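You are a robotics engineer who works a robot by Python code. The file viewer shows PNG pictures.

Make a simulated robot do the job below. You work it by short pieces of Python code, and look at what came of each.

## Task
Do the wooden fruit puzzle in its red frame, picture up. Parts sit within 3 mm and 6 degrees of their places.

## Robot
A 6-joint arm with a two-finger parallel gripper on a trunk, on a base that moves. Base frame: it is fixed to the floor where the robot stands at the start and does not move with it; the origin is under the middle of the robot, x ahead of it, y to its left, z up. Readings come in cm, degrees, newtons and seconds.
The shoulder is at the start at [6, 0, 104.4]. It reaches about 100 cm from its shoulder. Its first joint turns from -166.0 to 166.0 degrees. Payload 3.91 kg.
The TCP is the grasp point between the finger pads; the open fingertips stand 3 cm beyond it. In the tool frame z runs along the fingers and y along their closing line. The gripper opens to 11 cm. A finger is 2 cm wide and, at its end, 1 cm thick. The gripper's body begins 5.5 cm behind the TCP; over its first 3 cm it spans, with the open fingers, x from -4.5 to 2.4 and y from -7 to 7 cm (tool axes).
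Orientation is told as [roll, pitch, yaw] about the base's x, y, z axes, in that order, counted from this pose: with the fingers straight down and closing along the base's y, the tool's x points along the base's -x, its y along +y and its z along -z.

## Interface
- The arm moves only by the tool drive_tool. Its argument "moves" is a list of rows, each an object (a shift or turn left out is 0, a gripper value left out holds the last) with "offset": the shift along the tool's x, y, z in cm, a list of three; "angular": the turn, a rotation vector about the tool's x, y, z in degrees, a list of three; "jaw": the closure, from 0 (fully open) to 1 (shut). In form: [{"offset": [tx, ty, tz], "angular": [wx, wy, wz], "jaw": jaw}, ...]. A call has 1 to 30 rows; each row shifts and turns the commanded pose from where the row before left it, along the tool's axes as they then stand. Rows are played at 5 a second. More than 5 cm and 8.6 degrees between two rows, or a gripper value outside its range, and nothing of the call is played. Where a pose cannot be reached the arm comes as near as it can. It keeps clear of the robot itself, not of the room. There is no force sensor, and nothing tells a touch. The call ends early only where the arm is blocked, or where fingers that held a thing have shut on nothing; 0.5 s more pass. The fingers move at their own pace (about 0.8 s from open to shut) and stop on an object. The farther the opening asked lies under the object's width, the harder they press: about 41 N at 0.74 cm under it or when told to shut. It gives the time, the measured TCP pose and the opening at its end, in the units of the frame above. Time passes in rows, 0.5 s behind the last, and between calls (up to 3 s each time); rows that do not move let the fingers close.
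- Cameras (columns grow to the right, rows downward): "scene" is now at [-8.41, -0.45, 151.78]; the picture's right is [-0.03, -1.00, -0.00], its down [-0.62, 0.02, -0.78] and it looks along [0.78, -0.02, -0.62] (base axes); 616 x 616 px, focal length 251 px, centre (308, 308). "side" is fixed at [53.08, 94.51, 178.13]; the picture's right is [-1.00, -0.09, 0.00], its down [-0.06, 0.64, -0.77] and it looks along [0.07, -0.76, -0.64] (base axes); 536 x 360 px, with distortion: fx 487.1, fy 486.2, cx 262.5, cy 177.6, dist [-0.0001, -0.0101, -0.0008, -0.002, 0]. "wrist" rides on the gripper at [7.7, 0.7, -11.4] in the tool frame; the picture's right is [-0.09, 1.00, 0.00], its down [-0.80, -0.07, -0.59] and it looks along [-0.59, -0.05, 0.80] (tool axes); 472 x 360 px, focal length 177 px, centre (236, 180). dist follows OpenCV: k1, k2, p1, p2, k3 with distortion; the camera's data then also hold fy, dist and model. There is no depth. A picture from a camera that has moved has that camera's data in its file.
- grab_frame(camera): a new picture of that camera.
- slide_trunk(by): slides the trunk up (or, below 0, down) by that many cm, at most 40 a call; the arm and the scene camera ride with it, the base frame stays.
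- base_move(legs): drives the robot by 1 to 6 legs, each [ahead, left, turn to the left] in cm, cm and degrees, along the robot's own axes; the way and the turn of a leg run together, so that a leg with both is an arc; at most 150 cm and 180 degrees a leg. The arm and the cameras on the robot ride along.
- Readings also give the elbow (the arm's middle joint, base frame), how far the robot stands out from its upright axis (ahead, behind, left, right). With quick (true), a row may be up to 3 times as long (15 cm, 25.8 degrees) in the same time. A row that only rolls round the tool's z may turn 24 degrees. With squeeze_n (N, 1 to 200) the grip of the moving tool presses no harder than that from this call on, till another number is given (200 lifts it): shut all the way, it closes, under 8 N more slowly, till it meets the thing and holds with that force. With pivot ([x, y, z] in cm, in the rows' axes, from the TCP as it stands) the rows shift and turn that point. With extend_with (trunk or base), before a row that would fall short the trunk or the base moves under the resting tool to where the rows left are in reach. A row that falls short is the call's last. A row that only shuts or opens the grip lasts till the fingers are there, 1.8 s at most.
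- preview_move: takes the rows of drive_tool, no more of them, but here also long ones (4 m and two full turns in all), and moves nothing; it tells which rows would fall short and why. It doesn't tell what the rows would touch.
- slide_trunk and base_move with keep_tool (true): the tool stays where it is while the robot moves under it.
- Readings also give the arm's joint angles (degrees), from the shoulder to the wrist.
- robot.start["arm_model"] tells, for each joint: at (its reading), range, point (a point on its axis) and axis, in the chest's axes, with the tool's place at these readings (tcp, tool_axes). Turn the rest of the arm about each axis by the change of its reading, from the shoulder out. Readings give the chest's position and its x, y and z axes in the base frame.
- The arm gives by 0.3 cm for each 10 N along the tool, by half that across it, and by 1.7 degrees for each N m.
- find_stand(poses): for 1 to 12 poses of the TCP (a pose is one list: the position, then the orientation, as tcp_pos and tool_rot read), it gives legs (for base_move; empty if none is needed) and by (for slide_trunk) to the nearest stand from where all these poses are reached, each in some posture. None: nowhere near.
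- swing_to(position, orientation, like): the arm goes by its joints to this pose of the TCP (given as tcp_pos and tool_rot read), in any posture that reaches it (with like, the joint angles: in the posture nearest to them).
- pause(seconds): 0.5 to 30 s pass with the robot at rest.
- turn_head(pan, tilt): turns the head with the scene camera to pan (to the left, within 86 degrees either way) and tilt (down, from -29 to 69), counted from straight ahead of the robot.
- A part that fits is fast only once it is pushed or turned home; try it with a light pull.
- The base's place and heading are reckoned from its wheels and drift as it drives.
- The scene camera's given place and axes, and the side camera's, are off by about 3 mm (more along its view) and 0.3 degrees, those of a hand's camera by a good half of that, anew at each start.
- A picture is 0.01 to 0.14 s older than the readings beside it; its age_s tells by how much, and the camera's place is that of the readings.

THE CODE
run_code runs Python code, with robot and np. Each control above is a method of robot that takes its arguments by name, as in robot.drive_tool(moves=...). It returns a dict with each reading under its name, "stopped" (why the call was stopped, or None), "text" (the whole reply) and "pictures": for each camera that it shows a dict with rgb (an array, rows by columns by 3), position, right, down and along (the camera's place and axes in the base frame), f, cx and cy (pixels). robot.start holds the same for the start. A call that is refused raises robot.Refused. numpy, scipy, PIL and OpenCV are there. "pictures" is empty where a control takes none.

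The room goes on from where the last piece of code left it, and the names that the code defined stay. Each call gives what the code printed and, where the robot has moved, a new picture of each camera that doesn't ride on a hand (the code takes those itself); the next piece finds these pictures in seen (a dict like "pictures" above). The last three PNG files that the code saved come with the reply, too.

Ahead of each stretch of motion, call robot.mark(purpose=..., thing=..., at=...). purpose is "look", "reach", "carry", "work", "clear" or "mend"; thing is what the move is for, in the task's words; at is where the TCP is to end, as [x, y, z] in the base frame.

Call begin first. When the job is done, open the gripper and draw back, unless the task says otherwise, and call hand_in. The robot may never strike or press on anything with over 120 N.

Request:
begin()

```text
The code runs in /workdir/runs/start0.
time: 0.0
tcp_pos: [15.84, -43.84, 108.22]
tool_rot: [0.1, 0.0, 0.0]
gripper_width: 11.01
joint angles: [68.9, 23.0, 0.0, 87.1, 0.0, 69.8, -68.9]
elbow: [10.32, -11.37, 145.96]
trunk travel left (down, up): [-45.9, 8.1]
robot x, y, heading: [-0.24, 0.05, 0.1]
stands out: [28.0, 28.0, 28.0, 50.8]
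chest position: [0.05, -0.14, 104.43]
chest axes: [[1.0, 0.0, 0.0001], [0.0, 1.0, 0.0013], [-0.0001, -0.0013, 1.0]]
head pan, tilt: [-1.7, 38.4]
at 0 s; pictures: scene, side
```

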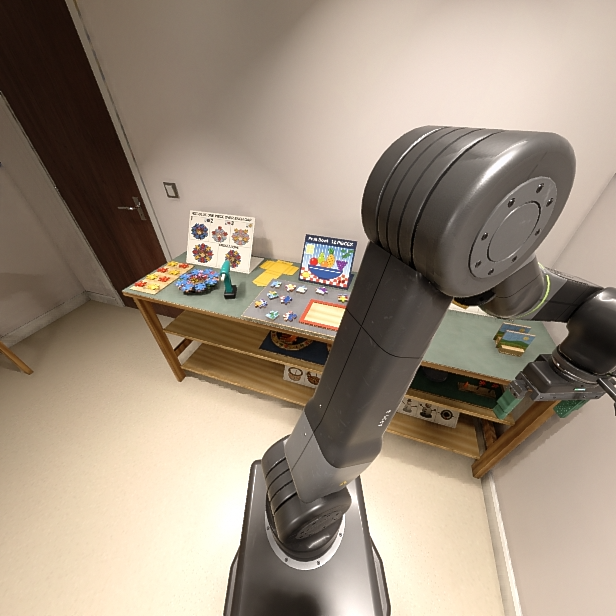

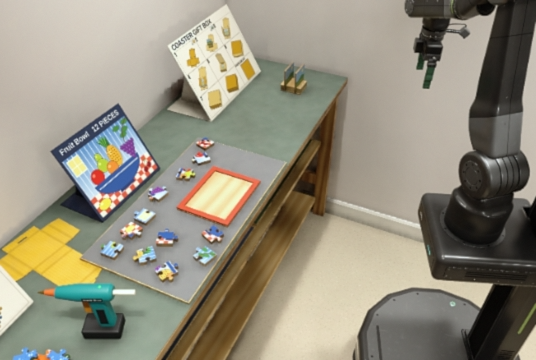

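```python
from PIL import Image
import cv2, json
s=robot.start
for k,v in s.items():
    if k!='pictures': print(k, v)
for c,p in s['pictures'].items():
    print(c,{k:v for k,v in p.items() if k!='rgb'})
def crop(p,box,sc,name):
    rgb=p['rgb'] if isinstance(p,dict) else p
    im=Image.fromarray(np.asarray(rgb).astype(np.uint8)).crop(box)
    im=im.resize((int(im.width*sc),int(im.height*sc)),Image.LANCZOS); im.save(name)
crop(s['pictures']['side'],(40,90,300,320),4,'a.png')
crop(s['pictures']['scene'],(230,220,400,350),6,'b.png')
w=robot.grab_frame(camera='wrist')
print(w.keys())
Image.fromarray(w['pictures']['wrist']['rgb']).save('c.png')
```

```text
stopped None
text time: 0.0
tcp_pos: [15.84, -43.84, 108.22]
tool_rot: [0.1, 0.0, 0.0]
gripper_width: 11.01
joint angles: [68.9, 23.0, 0.0, 87.1, 0.0, 69.8, -68.9]
elbow: [10.32, -11.37, 145.96]
trunk travel left (down, up): [-45.9, 8.1]
robot x, y, heading: [-0.24, 0.05, 0.1]
stands out: [28.0, 28.0, 28.0, 50.8]
chest position: [0.05, -0.14, 104.43]
chest axes: [[1.0, 0.0, 0.0001], [0.0, 1.0, 0.0013], [-0.0001, -0.0013, 1.0]]
head pan, tilt: [-1.7, 38.4]
time 0.0
tcp_pos [15.84, -43.84, 108.22]
tool_rot [0.1, 0.0, 0.0]
gripper_width 11.01
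joint angles [68.9, 23.0, 0.0, 87.1, 0.0, 69.8, -68.9]
elbow [10.32, -11.37, 145.96]
trunk travel left (down, up) [-45.9, 8.1]
robot x, y, heading [-0.24, 0.05, 0.1]
stands out [28.0, 28.0, 28.0, 50.8]
chest position [0.05, -0.14, 104.43]
chest axes [[1.0, 0.0, 0.0001], [0.0, 1.0, 0.0013], [-0.0001, -0.0013, 1.0]]
head pan, tilt [-1.7, 38.4]
arm_model {'at': [68.94, 23.03, 0.0, 87.13, 0.0, 69.82, -68.94], 'range': [[-164.0, 164.0], [-84.0, 118.0], [0.0, 0.0], [2.0, 152.0], [-164.0, 164.0], [-115.0, 115.0], [-172.0, 172.0]], 'point': [[6.01, 0.11, -17.99], [6.01, 0.14, 0.01], [7.83, -4.56, 11.89], [10.41, -11.22, 41.55], [13.67, -19.71, 32.9], [15.85, -43.51, 24.5], [15.85, -43.52, 17.5]], 'axis': [[-0.0001, -0.0013, -1.0], [0.9332, 0.3593, -0.0006], [0.0, 0.0, 0.0], [0.9332, 0.3593, -0.0006], [0.3373, -0.8765, -0.3435], [0.9332, 0.3593, -0.0006], [0.0, -0.0016, -1.0]], 'slides': [False, False, False, False, False, False, False], 'tcp': [15.85, -43.54, 4.0], 'tool_axes': [[-1.0, -0.0001, 0.0], [-0.0001, 1.0, -0.0016], [0.0, -0.0016, -1.0]]}
scene {'position': array([ -8.41,  -0.45, 151.78]), 'right': array([-0.0298, -0.9996, -0.0013]), 'down': array([-0.6202,  0.0195, -0.7842]), 'along': array([ 0.7838, -0.0226, -0.6205]), 'f': 251.2, 'cx': 308.0, 'cy': 308.0, 'age_s': 0.033}
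wrist {'position': array([  8.08, -43.24, 119.63]), 'right': array([0.0885, 0.996 , 0.002 ]), 'down': array([ 0.8005, -0.0724,  0.595 ]), 'along': array([ 0.5928, -0.0511, -0.8037]), 'f': 177.0, 'cx': 236.0, 'cy': 180.0, 'age_s': 0.046}
side {'position': array([ 53.08,  94.51, 178.13]), 'right': array([-0.9961, -0.0878,  0.    ]), 'down': array([-0.0565,  0.6409, -0.7655]), 'along': array([ 0.0672, -0.7625, -0.6434]), 'f': 487.1, 'cx': 262.5, 'cy': 177.6, 'fy': 486.2, 'dist': array([-0.0001, -0.0101, -0.0008, -0.002 ,  0.    ]), 'model': 'radial', 'age_s': 0.049}
dict_keys(['stopped', 'text', 'taken', 'pictures'])
at 0 s; pictures: a.png, b.png, c.png
```

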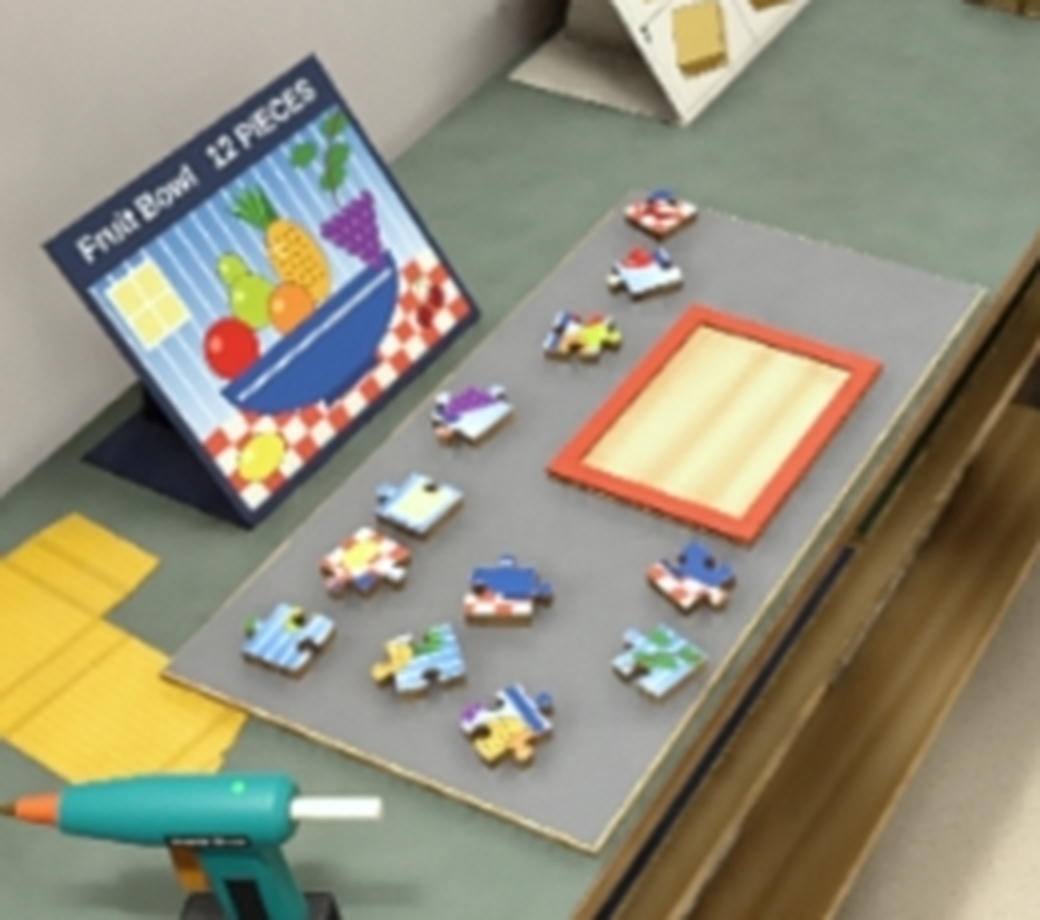

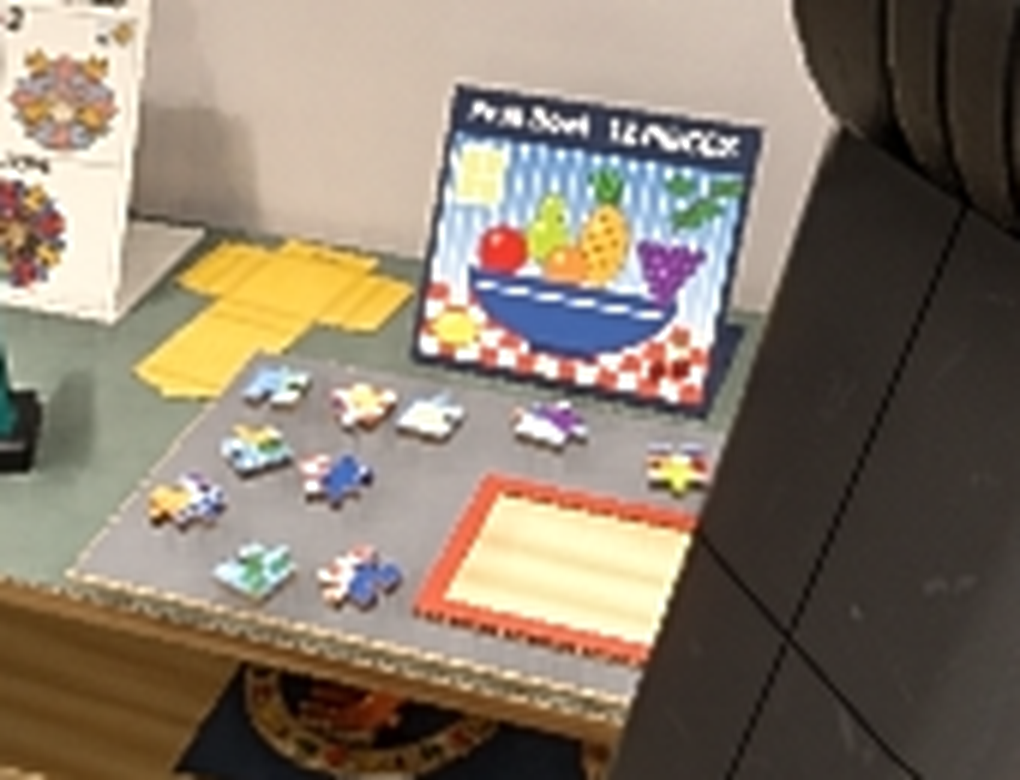

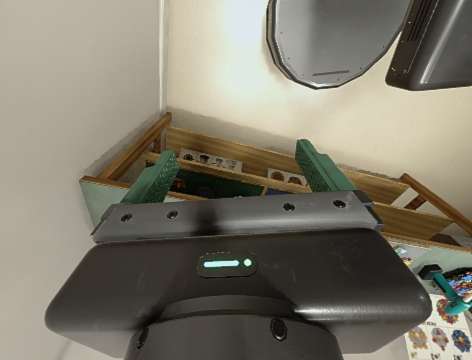

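```python
def ray(p,u,v):
    f=p['f']; fy=p.get('fy',f)
    if 'dist' in p:
        K=np.array([[f,0,p['cx']],[0,fy,p['cy']],[0,0,1]])
        x,y=cv2.undistortPoints(np.array([[[u,v]]],float),K,np.array(p['dist'],float))[0,0]
    else: x=(u-p['cx'])/f; y=(v-p['cy'])/fy
    d=np.array(p['along'])+x*np.array(p['right'])+y*np.array(p['down'])
    return np.array(p['position'],float),d/np.linalg.norm(d)
def proj(p,P):
    P=np.asarray(P,float)-np.array(p['position'])
    z=P@np.array(p['along']); x=P@np.array(p['right'])/z; y=P@np.array(p['down'])/z
    if 'dist' in p:
        k1,k2,p1,p2,k3=p['dist']; r2=x*x+y*y; k=1+k1*r2+k2*r2**2+k3*r2**3
        x,y=x*k+2*p1*x*y+p2*(r2+2*x*x), y*k+p1*(r2+2*y*y)+2*p2*x*y
    return np.stack([p['cx']+p['f']*x,p['cy']+p.get('fy',p['f'])*y],-1)
def tri(rs):
    A=np.zeros((3,3));b=np.zeros(3)
    for o,d in rs:
        M=np.eye(3)-np.outer(d,d);A+=M;b+=M@o
    X=np.linalg.solve(A,b)
    return X,[np.linalg.norm(np.cross(X-o,d)) for o,d in rs]
def onz(p,u,v,z):
    o,d=ray(p,u,v); return o+d*(z-o[2])/d[2]
S0=s['pictures']['side'];C0=s['pictures']['scene']
A=lambda x,y:(40+x/4,90+y/4)
B=lambda x,y:(230+x/6,220+y/6)
prs={'frame far left':((549,469),(486,474)),'frame near left':((750,537),(414,609)),'mat far left':((165,672),(258,354)),'mat near left':((595,850),(70,574)),
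'lemon':((364,557),(362,402)),'window':((418,502),(430,414)),'grape':((472,410),(550,422)),'leaf':((660,660),(256,568)),'card tl':((44,245),(458,85)),'card tr':((313,54),(764,128)),'card bl':((250,525),(412,360)),'card br':((482,316),(706,416))}
for k,(a,b) in prs.items():
    X,e=tri([ray(S0,*A(*a)),ray(C0,*B(*b))]);print(k,X.round(1),np.round(e,2))
```

```text
frame far left [86.4 -4.5 81.9] [0.19 0.19]
frame near left [71.   1.1 81.7] [0.02 0.02]
mat far left [107.6  15.   80.2] [0.09 0.09]
mat near left [76.9 26.4 80.5] [0.2 0.2]
lemon [96.9  5.4 81.9] [0.08 0.08]
window [94.8 -0.2 82. ] [0.16 0.16]
grape [ 93.4 -10.1  82. ] [0.12 0.12]
leaf [75.3 12.6 81.9] [0.23 0.23]
card tl [117.7  -3.2 100.8] [0.13 0.13]
card tr [107.4 -27.9 100.9] [0.14 0.14]
card bl [106.7   1.2  79.9] [0.02 0.02]
card br [ 96.3 -23.4  80.1] [0.27 0.27]
at 0 s; pictures: none, as the robot has not moved
```

```python
def topview(p,cx,cy,z,w,h,res=0.05,ang=0,interp=cv2.INTER_CUBIC):
    # picture up = heading ang (deg), right = to robot's right
    a=np.radians(ang); up=np.array([np.cos(a),np.sin(a)]); rt=np.array([np.sin(a),-np.cos(a)])
    W=int(w/res);H=int(h/res)
    U,V=np.meshgrid((np.arange(W)+.5-W/2)*res,(H/2-np.arange(H)-.5)*res)
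    P=np.stack([cx+U*rt[0]+V*up[0],cy+U*rt[1]+V*up[1],np.full_like(U,z)],-1)
    q=proj(p,P).astype(np.float32)-0.5
    bad=((P-np.array(p['position']))@np.array(p['along']))<=0
    q[bad]=-100
    return cv2.remap(np.asarray(p['rgb']).astype(np.uint8),q[...,0],q[...,1],interp)
Image.fromarray(topview(S0,80,-5,82,80,56,0.07,-21)).save('a.png')
for k,a in {'fr fl':(549,469),'fr nl':(750,537),'fr fr':(694,305),'fr nr':(883,362)}.items(): print(k,onz(S0,*A(*a),81.8).round(1))
for k,a in {'mat fl':(165,672),'mat nl':(595,850),'mat fr':(632,192),'mat nr':(988,289)}.items(): print(k,onz(S0,*A(*a),80.4).round(1))
PC={'cherry':(660,211),'apple':(645,270),'pear':(583,333),'grape':(472,410),'window':(418,502),'lemon':(364,557),'bowlA':(505,588),'peartop':(288,636),'pinetop':(422,659),'pine':(508,722),'leaf':(660,660),'bowlB':(693,573)}
P0={k:onz(S0,*A(*a),81.9) for k,a in PC.items()}
for k,v in P0.items(): print(k,v.round(1))
print('table edge',onz(S0,347,78,80).round(1),onz(S0,160,356,80).round(1))
Image.fromarray(S0['rgb']).resize((1072,720),Image.LANCZOS).save('b.png')
```

```text
fr fl [86.3 -4.3 81.8]
fr nl [71.   1.2 81.8]
fr fr [ 79.1 -23.9  81.8]
fr nr [ 63.6 -18.2  81.8]
mat fl [107.4  15.3  80.4]
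mat nl [76.7 26.5 80.4]
mat fr [ 87.3 -40.5  80.4]
mat nr [ 56.1 -29.7  80.4]
cherry [ 83.9 -36.   81.9]
apple [ 83.7 -27.9  81.9]
pear [ 87.  -19.5  81.9]
grape [ 93.3 -10.   81.9]
window [94.7 -0.1 81.9]
lemon [96.9  5.4 81.9]
bowlA [86.6  7.4 81.9]
peartop [99.7 12.9 81.9]
pinetop [90.5 14.  81.9]
pine [83.7 18.6 81.9]
leaf [75.2 12.8 81.9]
bowlB [74.3  5.  81.9]
table edge [ 34.1 -88.8  80. ] [80.2 40.5 80. ]
at 0 s; pictures: a.png, b.png
```

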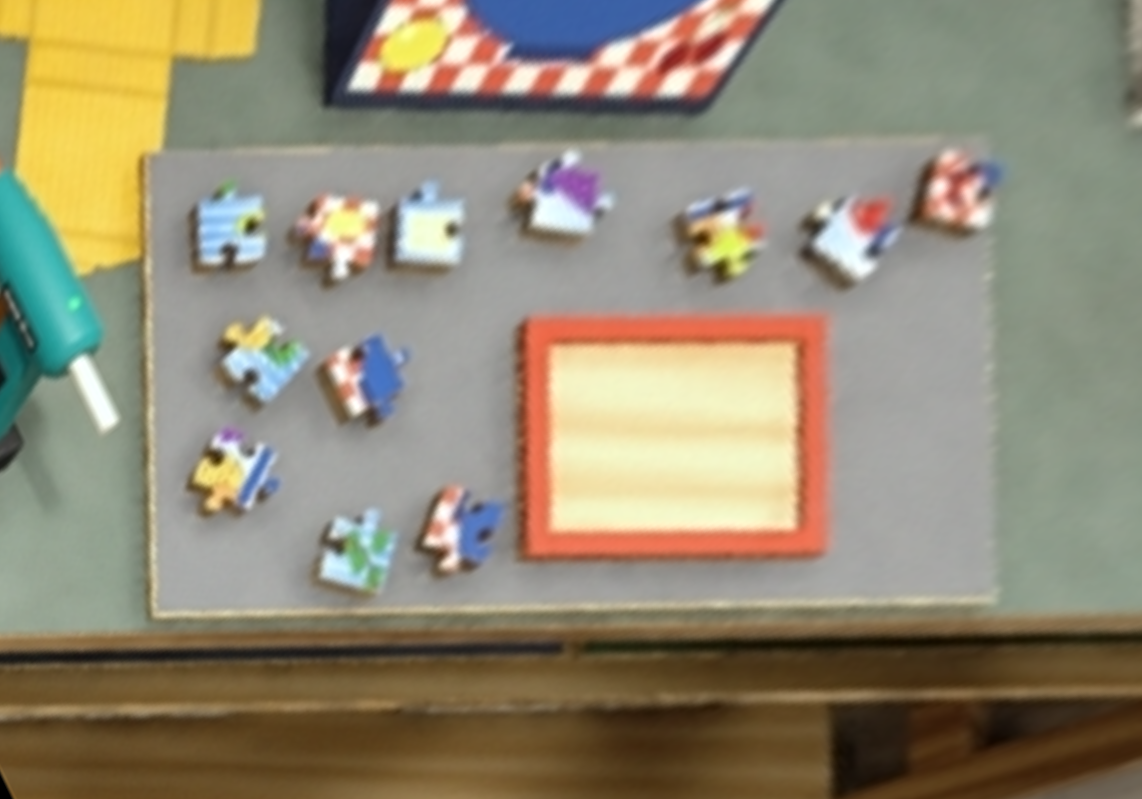

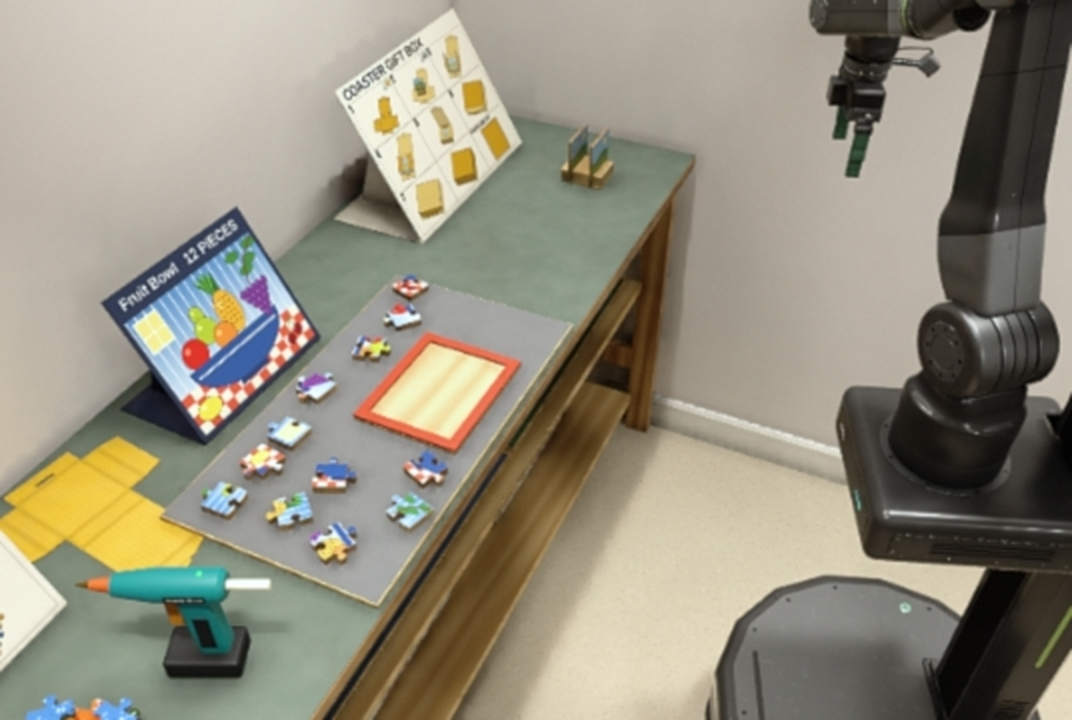

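```python
robot.mark(purpose='reach',thing='wooden fruit puzzle',at=[29.8,-35.9,108.2])
r=robot.base_move(legs=[[27.0,15.0,-19.7]])
print(r['text'])
```

```text
time: 2.4
tcp_pos: [29.25, -36.69, 108.36]
tool_rot: [0.1, 0.0, -19.4]
gripper_width: 11.01
joint angles: [69.0, 23.0, 0.0, 87.1, 0.0, 69.9, -69.0]
elbow: [34.39, -4.22, 145.79]
trunk travel left (down, up): [-45.9, 8.1]
robot x, y, heading: [28.62, 10.14, -19.3]
stands out: [28.0, 28.0, 28.0, 50.8]
chest position: [28.68, 9.8, 104.44]
chest axes: [[0.9433, -0.3318, 0.0], [0.3318, 0.9433, 0.0013], [-0.0004, -0.0012, 1.0]]
head pan, tilt: [-1.7, 38.4]
at 2 s; pictures: scene, side
```

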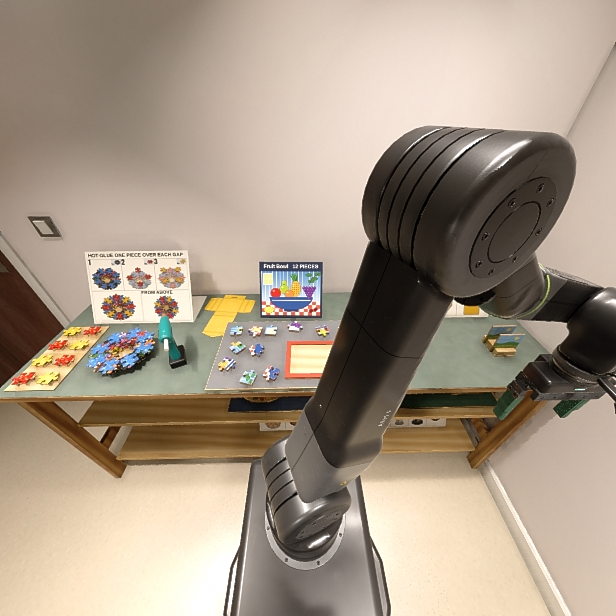

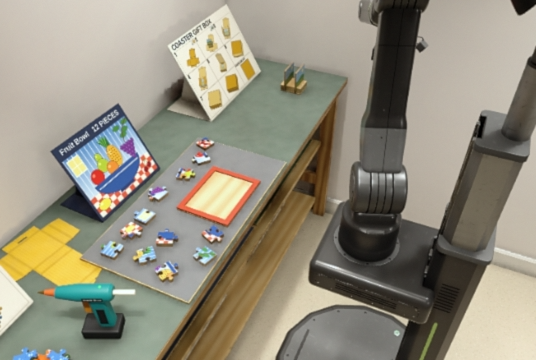

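```python
def grab(cam,n=1):
    ps=[robot.grab_frame(camera=cam)['pictures'][cam] for i in range(n)]
    p=dict(ps[-1]); p['rgb']=np.clip(np.mean([q['rgb'].astype(float) for q in ps],0)+.5,0,255).astype(np.uint8)
    p['noise']=np.std([q['rgb'].astype(float) for q in ps],0).mean()
    return p
S1=grab('side',4);C1=grab('scene',4);print(S1['noise'],C1['noise'])
print({k:v for k,v in C1.items() if k!='rgb'}); print({k:v for k,v in S1.items() if k!='rgb'})
crop(C1,(200,250,350,400),7,'a.png')
Image.fromarray(np.vstack([topview(p,82,-6,81.9,66,36,0.06,-19.7) for p in (S1,C1)])).save('b.png')
# card rectified
src=np.float32([A(44,245),A(313,54),A(482,316),A(250,525)])-0.5
H=cv2.getPerspectiveTransform(src,np.float32([[0,0],[900,0],[900,810],[0,810]]))
card=cv2.warpPerspective(S1['rgb'],H,(900,810),flags=cv2.INTER_CUBIC);Image.fromarray(card).save('c.png')
```

```text
0.6034147124261684 0.5981310933774019
{'position': array([ 20.63,  12.4 , 151.78]), 'right': array([-0.3598, -0.933 , -0.0013]), 'down': array([-0.5787,  0.2242, -0.7841]), 'along': array([ 0.7319, -0.2814, -0.6206]), 'f': 251.2, 'cx': 308.0, 'cy': 308.0, 'age_s': 0.039, 'noise': np.float64(0.5981310933774019)}
{'position': array([ 53.08,  94.51, 178.13]), 'right': array([-0.9961, -0.0878,  0.    ]), 'down': array([-0.0565,  0.6409, -0.7655]), 'along': array([ 0.0672, -0.7625, -0.6434]), 'f': 487.1, 'cx': 262.5, 'cy': 177.6, 'fy': 486.2, 'dist': array([-0.0001, -0.0101, -0.0008, -0.002 ,  0.    ]), 'model': 'radial', 'age_s': 0.022, 'noise': np.float64(0.6034147124261684)}
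at 2 s; pictures: a.png, b.png, c.png
```

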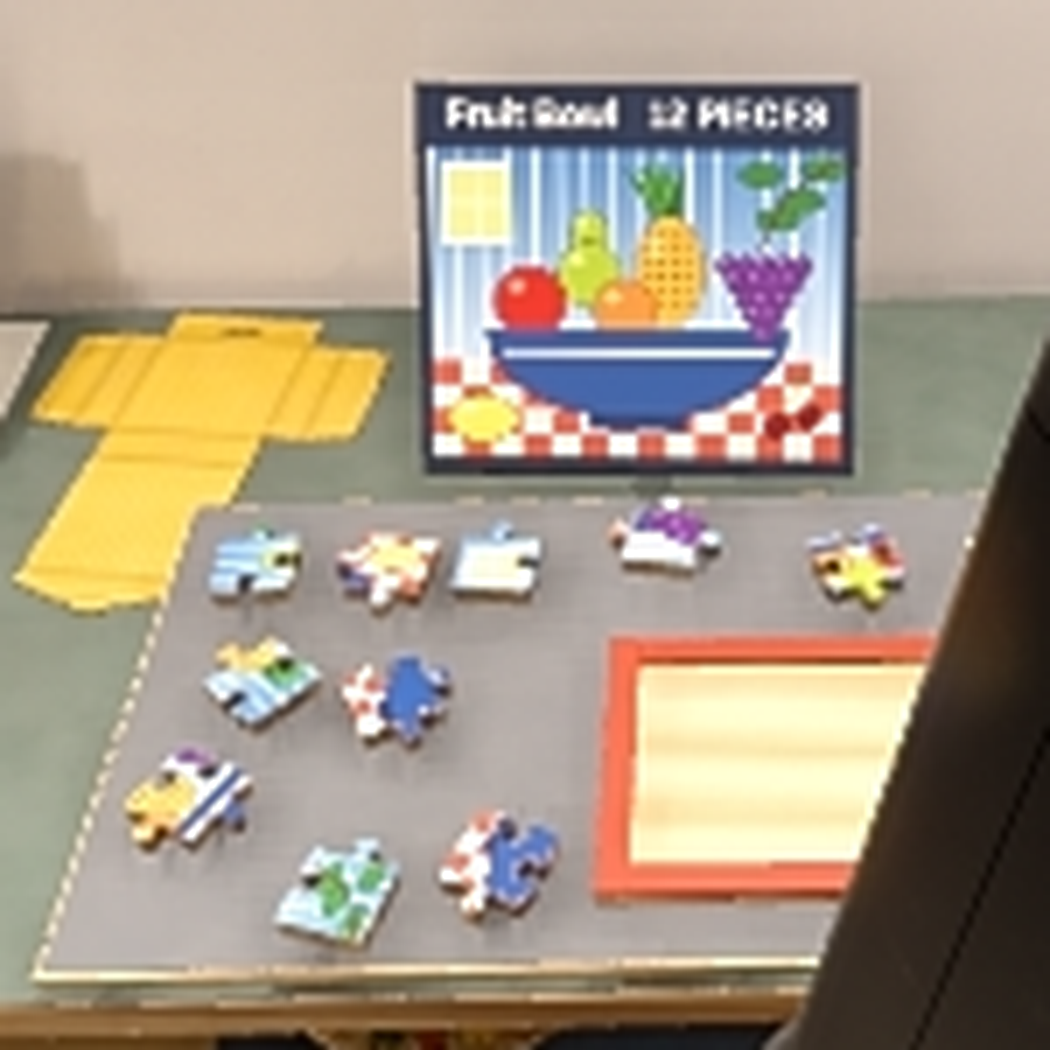

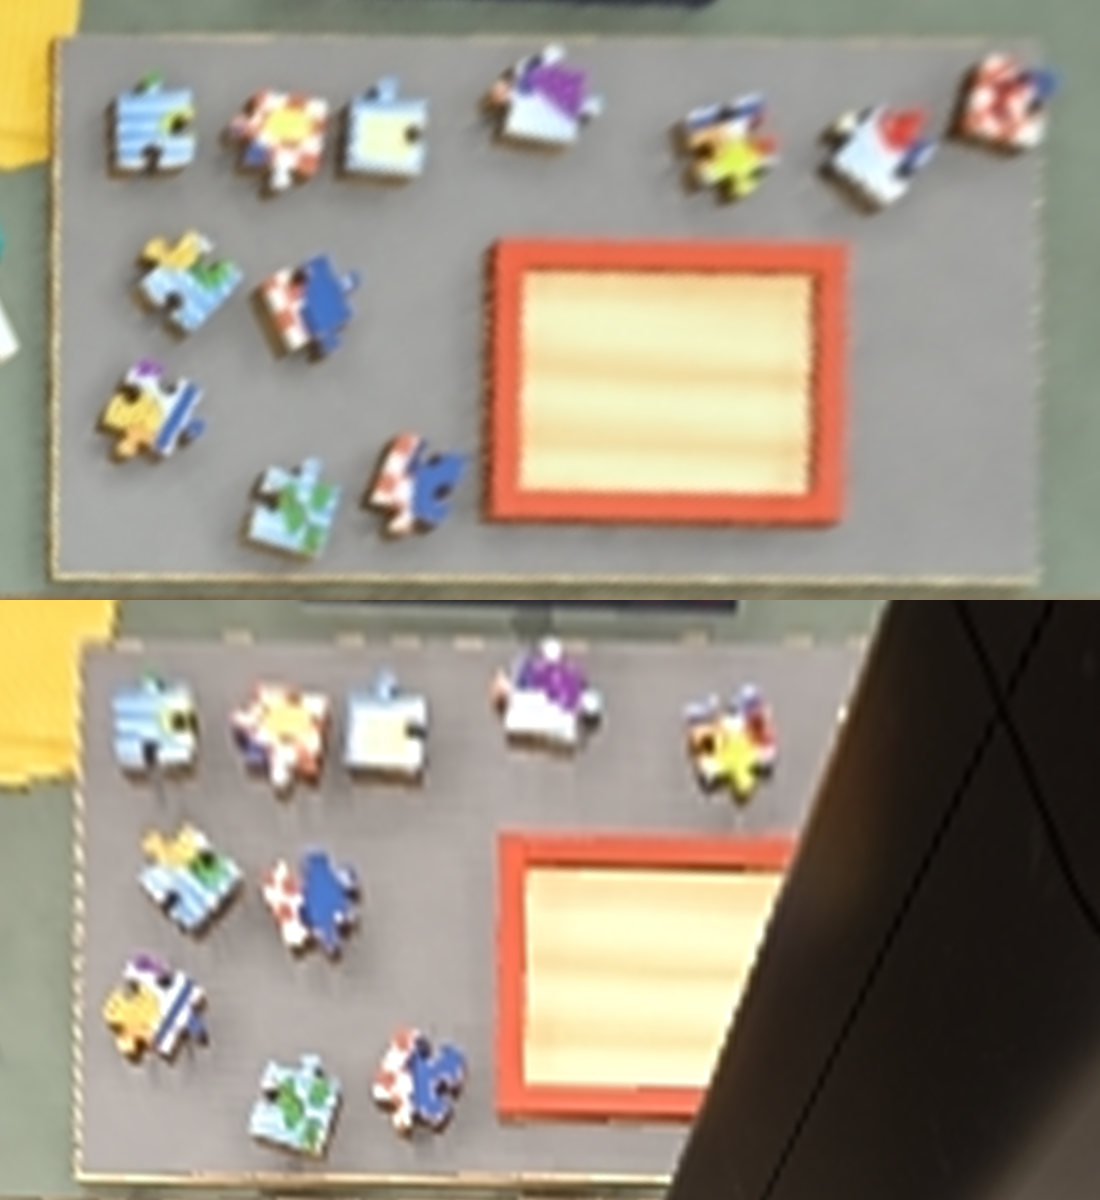

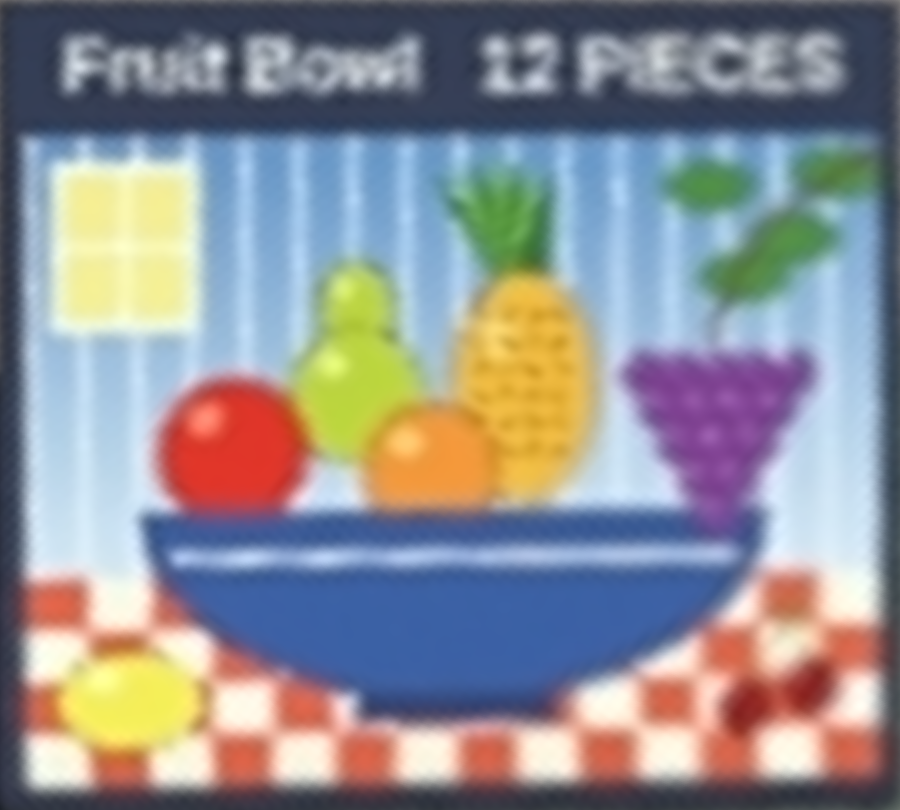

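```python
from scipy.spatial.transform import Rotation as Rot
TH=-19.7; F0=np.array([75.0,-11.3,0]); _a=np.radians(TH)
EV=np.array([np.cos(_a),np.sin(_a),0]); EU=np.array([np.sin(_a),-np.cos(_a),0]); EZ=np.array([0,0,1.])
MT=np.stack([EU,EV,EZ],1)
def T2B(p): return F0+np.asarray(p,float)@MT.T
def B2T(p): return (np.asarray(p,float)-F0)@MT
R0=np.diag([-1.,1,-1])
def Rof(rpy): return Rot.from_euler('xyz',rpy,degrees=True).as_matrix()@R0
last=r
CMD={'p':B2T(r['tcp_pos']),'R':Rof(r['tool_rot']),'yaw':r['tool_rot'][2]-TH}
LOG=[]
def jaw(w): return float(np.clip(1-w/11.0,0,1))
def mkrows(poses):
    p=T2B(CMD['p']);R=CMD['R'];rows=[]
    for q in poses:
        p2=T2B(q[:3]);R2=Rof([0,0,q[3]+TH])
        row={'offset':[float(x) for x in R.T@(p2-p)],'angular':[float(x) for x in Rot.from_matrix(R.T@R2).as_rotvec(degrees=True)]}
        if len(q)>4 and q[4] is not None and not np.isnan(q[4]): row['jaw']=jaw(q[4])
        rows.append(row);p,R=p2,R2
    return rows
def play(poses,**kw):
    global last
    rows=mkrows(poses)
    last=robot.drive_tool(moves=rows,**kw)
    q=poses[-1];CMD.update(p=np.array(q[:3],float),R=Rof([0,0,q[3]+TH]),yaw=float(q[3]))
    m=B2T(last['tcp_pos']);LOG.append((CMD['p'].copy(),CMD['yaw'],m,last['tool_rot'],last['joint angles']))
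    print('t',last['time'],'rows',len(rows),'cmd',CMD['p'].round(2),round(CMD['yaw'],1),'meas',m.round(2),last['tool_rot'][:2],round(last['tool_rot'][2]-TH,1),'w',last['gripper_width'],'stopped',last['stopped'],'J',last['joint angles'])
    return last
def line(to,yaw=None,w=None,vmax=4.0,wmax=8.0,nmin=2):
    p0=CMD['p'];y0=CMD['yaw'];to=np.array(to,float);yaw=y0 if yaw is None else yaw
    for n in range(nmin,31):
        k=np.arange(n)+.5; v=np.minimum(1,np.minimum(k,n-k)/1.5); sN=np.cumsum(v)/v.sum(); d=v.max()/v.sum()
        if d*np.linalg.norm(to-p0)<=vmax and d*abs(yaw-y0)<=wmax: break
    return [list(p0+(to-p0)*t)+[y0+(yaw-y0)*t,w] for t in sN]
WP=[]
def wpic(n=3):
    p=grab('wrist',n);p['tcp']=np.array(last['tcp_pos']);p['rot']=np.array(last['tool_rot']);p['cmd']=CMD['p'].copy();p['cyaw']=CMD['yaw'];p['w']=last['gripper_width'];WP.append(p);return p
def tv(p,u,v,z,w,h,res): 
    c=T2B([u,v,z]);return topview(p,c[0],c[1],z,w,h,res,TH)
for k,v in P0.items(): print(k,B2T(v).round(1))
print(CMD)
ps=line([8,1,101],15,8.5)
print(robot.preview_move(moves=mkrows(ps))['text'])
robot.mark(purpose='reach',thing='puzzle piece with the lemon',at=[96.9,5.4,84.4])
play(ps)
print(last['pictures'].keys())
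p=wpic();crop(p,(0,0,472,360),2.5,'a.png');Image.fromarray(tv(p,-3,5,81.9,66,36,0.05)).save('b.png')
```

```text
cherry [20.2 16.7 81.9]
apple [12.7 13.8 81.9]
pear [ 3.7 14.1 81.9]
grape [-7.4 16.8 81.9]
window [-17.2  14.7  81.9]
lemon [-23.1  14.9  81.9]
bowlA [-21.5   4.6  81.9]
peartop [-31.1  15.1  81.9]
pinetop [-29.1   6.   81.9]
pine [-31.1  -1.9  81.9]
leaf [-22.7  -7.9  81.9]
bowlB [-15.1  -6.1  81.9]
{'p': array([ 39.32604521, -34.51342881, 108.36      ]), 'R': array([[-9.43222658e-01,  3.32160626e-01,  5.79730246e-04],
       [ 3.32161132e-01,  9.43221221e-01,  1.64623326e-03],
       [ 0.00000000e+00,  1.74532837e-03, -9.99998477e-01]]), 'yaw': 0.3000000000000007}
every row is in reach
t 6.2 rows 14 cmd [  8.   1. 101.] 15.0 meas [  7.75   0.69 100.9 ] [0.0, 0.2] 14.9 w 8.46 stopped None J [7.4, 31.1, 0.0, 89.0, -0.1, 60.1, -21.9]
dict_keys([])
at 6 s; pictures: scene, side, a.png, b.png
```

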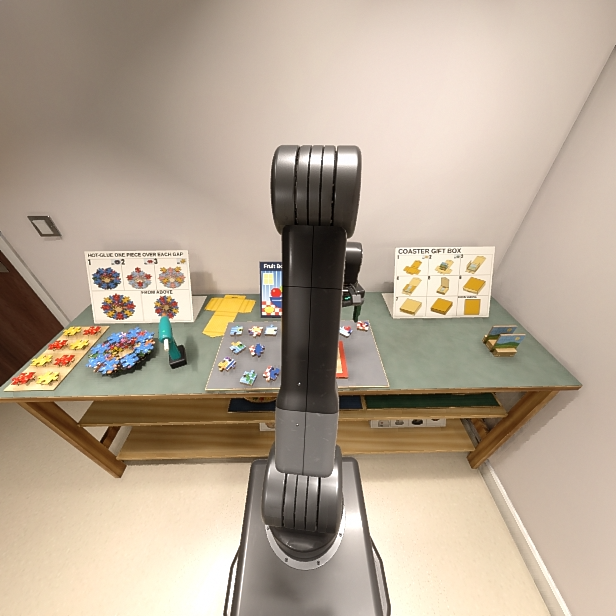

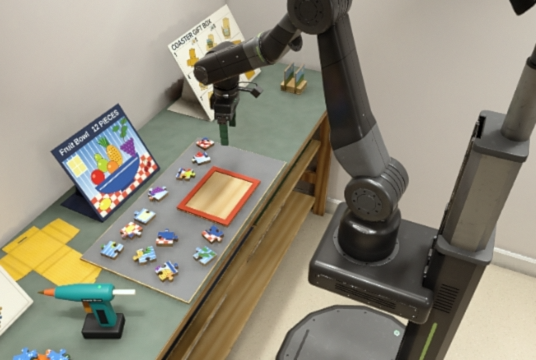

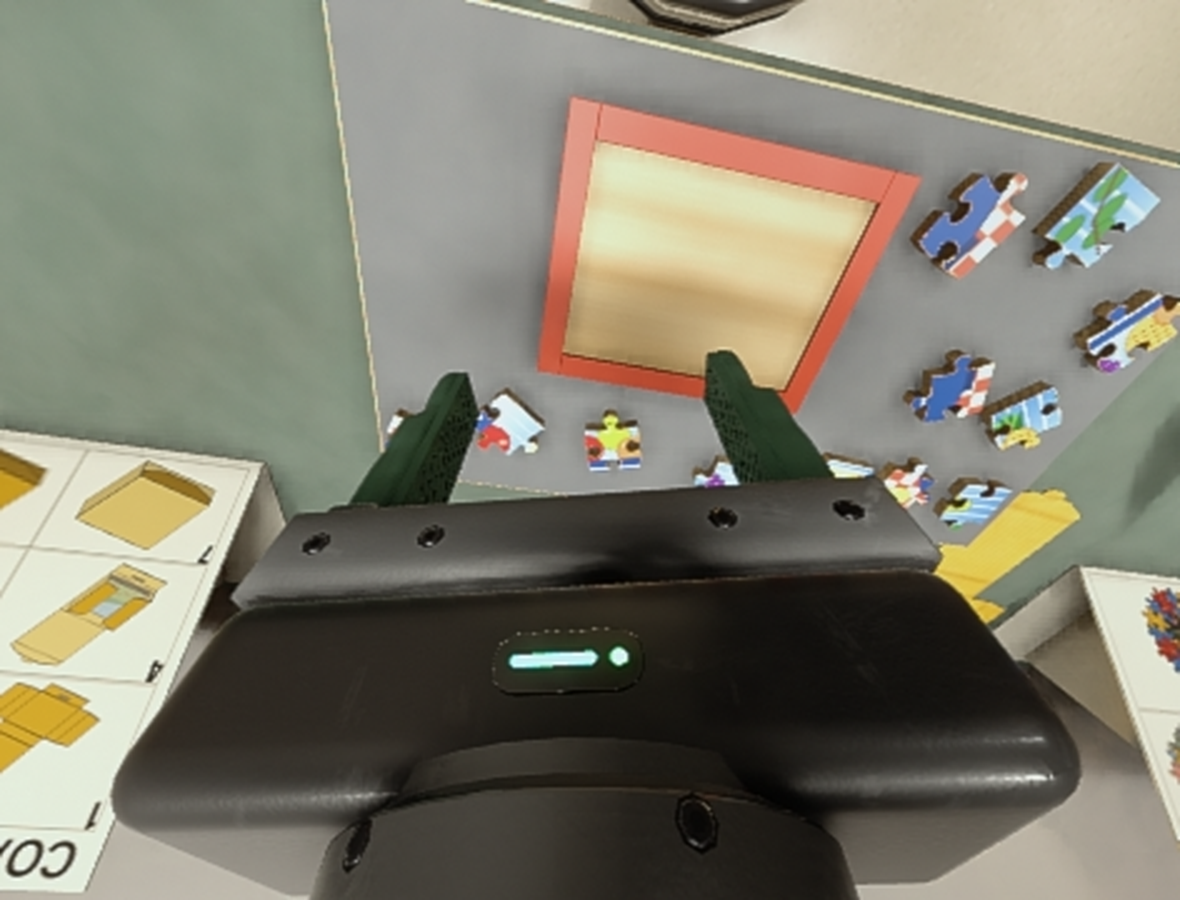

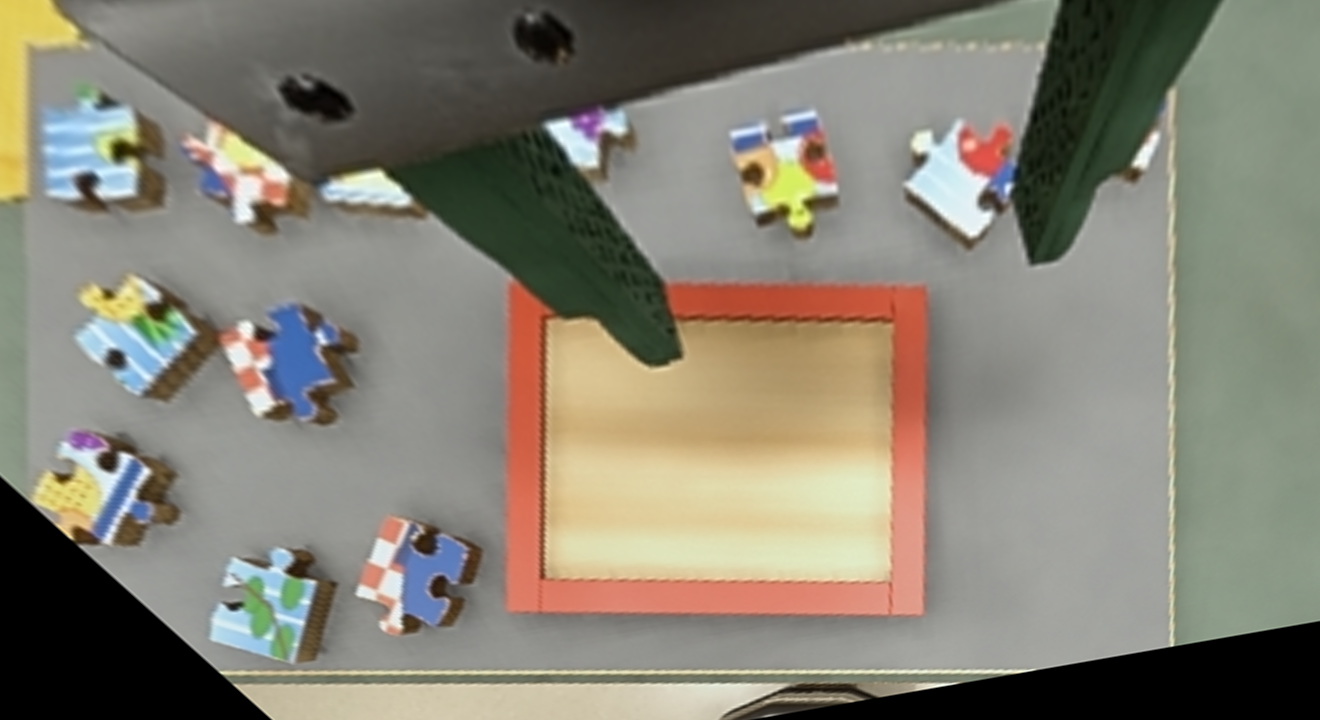

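```python
def camtool(p):
    R=Rof(p['rot']); return (R.T@(p['position']-p['tcp'])).round(2), (R.T@np.stack([p['right'],p['down'],p['along']],1)).T.round(4)
print(camtool(p))
play(line([-12,10,95.5],55,8.5))
p=wpic();print(camtool(p));crop(p,(0,0,472,240),3,'a.png');Image.fromarray(tv(p,-13,5,81.9,50,36,0.04)).save('b.png')
```

```text
(array([  7.52,   0.75, -11.35]), array([[-8.810e-02,  9.962e-01,  2.000e-04],
       [-8.007e-01, -7.080e-02, -5.949e-01],
       [-5.926e-01, -5.250e-02,  8.038e-01]]))
t 8.2 rows 7 cmd [-12.   10.   95.5] 55.0 meas [-12.38   9.76  95.5 ] [0.3, 0.1] 55.3 w 8.46 stopped None J [-14.7, 44.0, 0.0, 76.8, 0.1, 59.4, -40.4]
(array([  7.75,   0.64, -11.37]), array([[-0.0867,  0.9962,  0.002 ],
       [-0.8013, -0.0685, -0.5943],
       [-0.5918, -0.053 ,  0.8043]]))
at 8 s; pictures: scene, side, a.png, b.png
```

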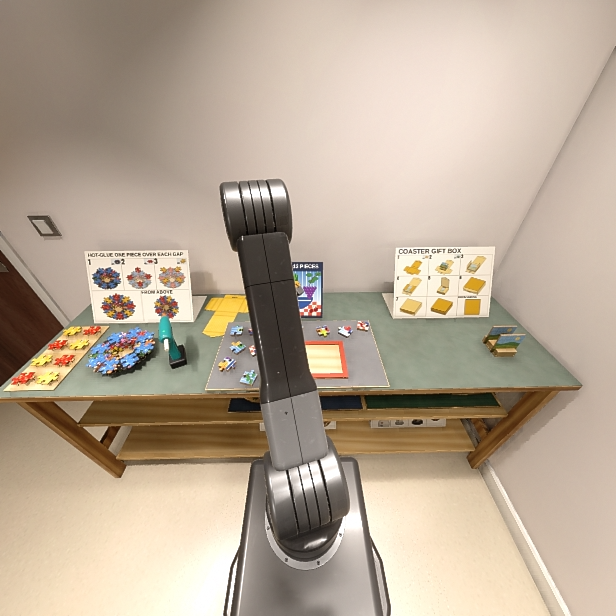

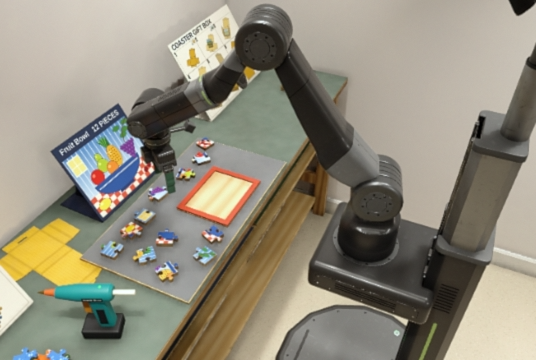

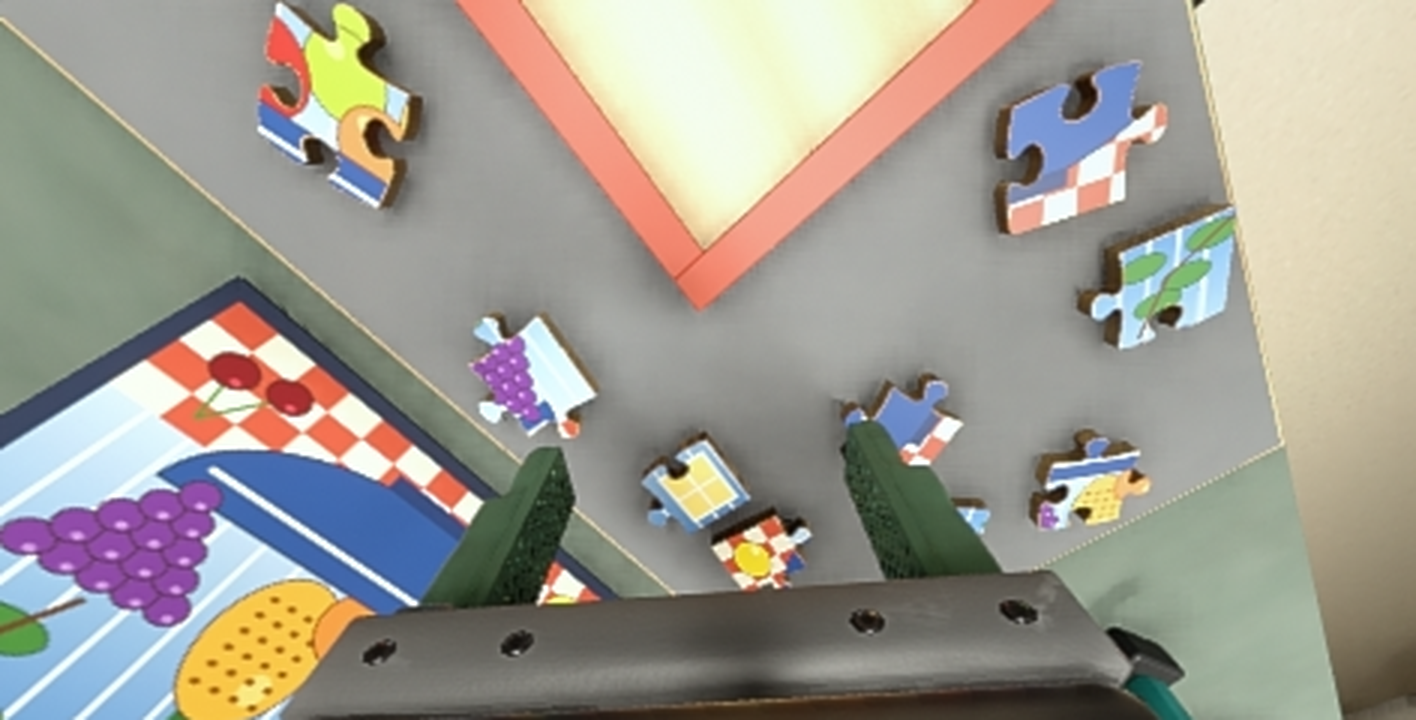

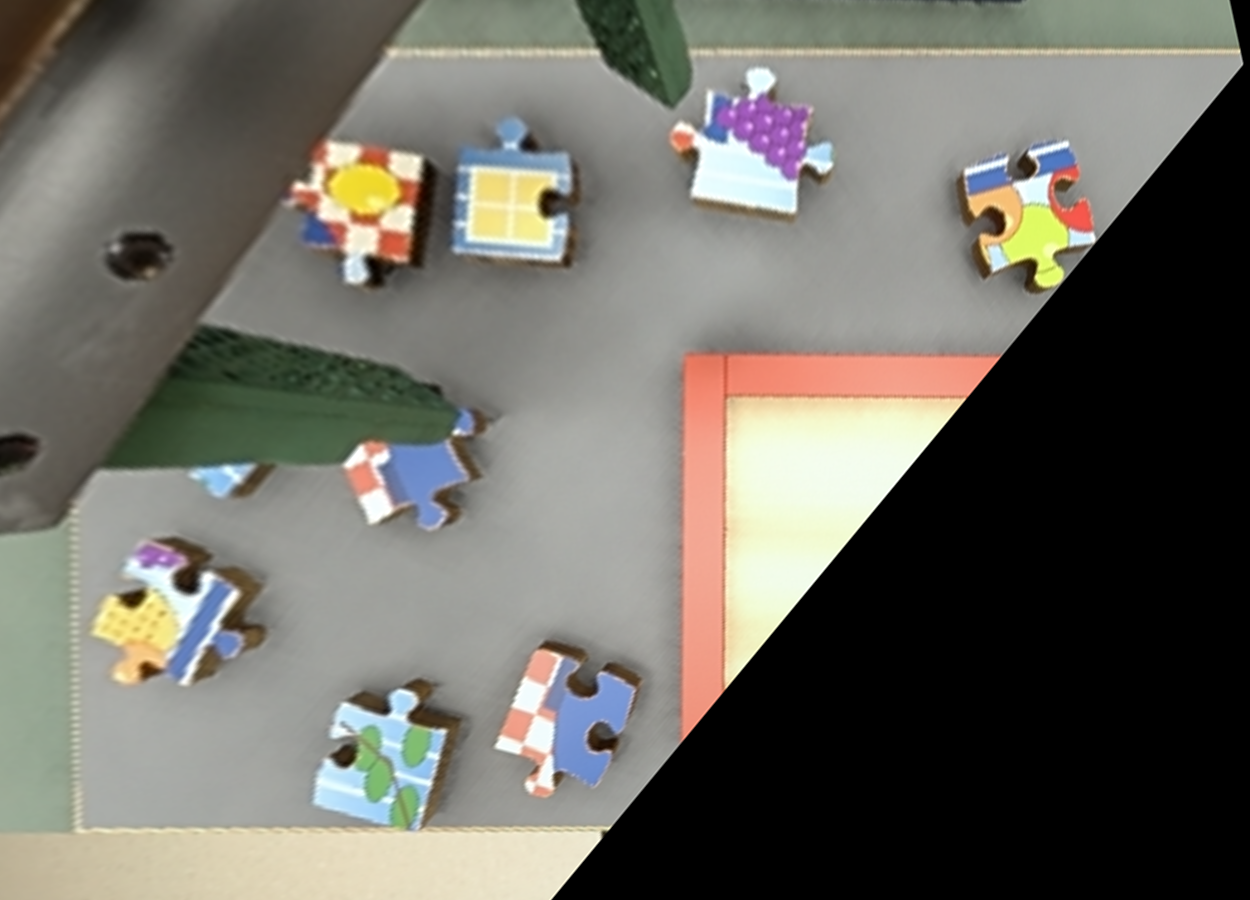

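```python
play(line([-23.2,14.5,89.5],83,7.8))
p=wpic();print(camtool(p));crop(p,(0,0,472,240),3,'a.png');Image.fromarray(tv(p,-22,8,81.9,30,36,0.03)).save('b.png')
```

```text
t 10.4 rows 5 cmd [-23.2  14.5  89.5] 83.0 meas [-23.3   14.49  89.57] [0.2, 0.2] 83.2 w 7.81 stopped None J [-23.3, 56.2, 0.0, 63.7, -0.1, 60.1, -59.5]
(array([  7.63,   0.59, -11.39]), array([[-0.0878,  0.9962,  0.0025],
       [-0.8012, -0.0692, -0.5942],
       [-0.5918, -0.0542,  0.8043]]))
at 10 s; pictures: scene, side, a.png, b.png
```

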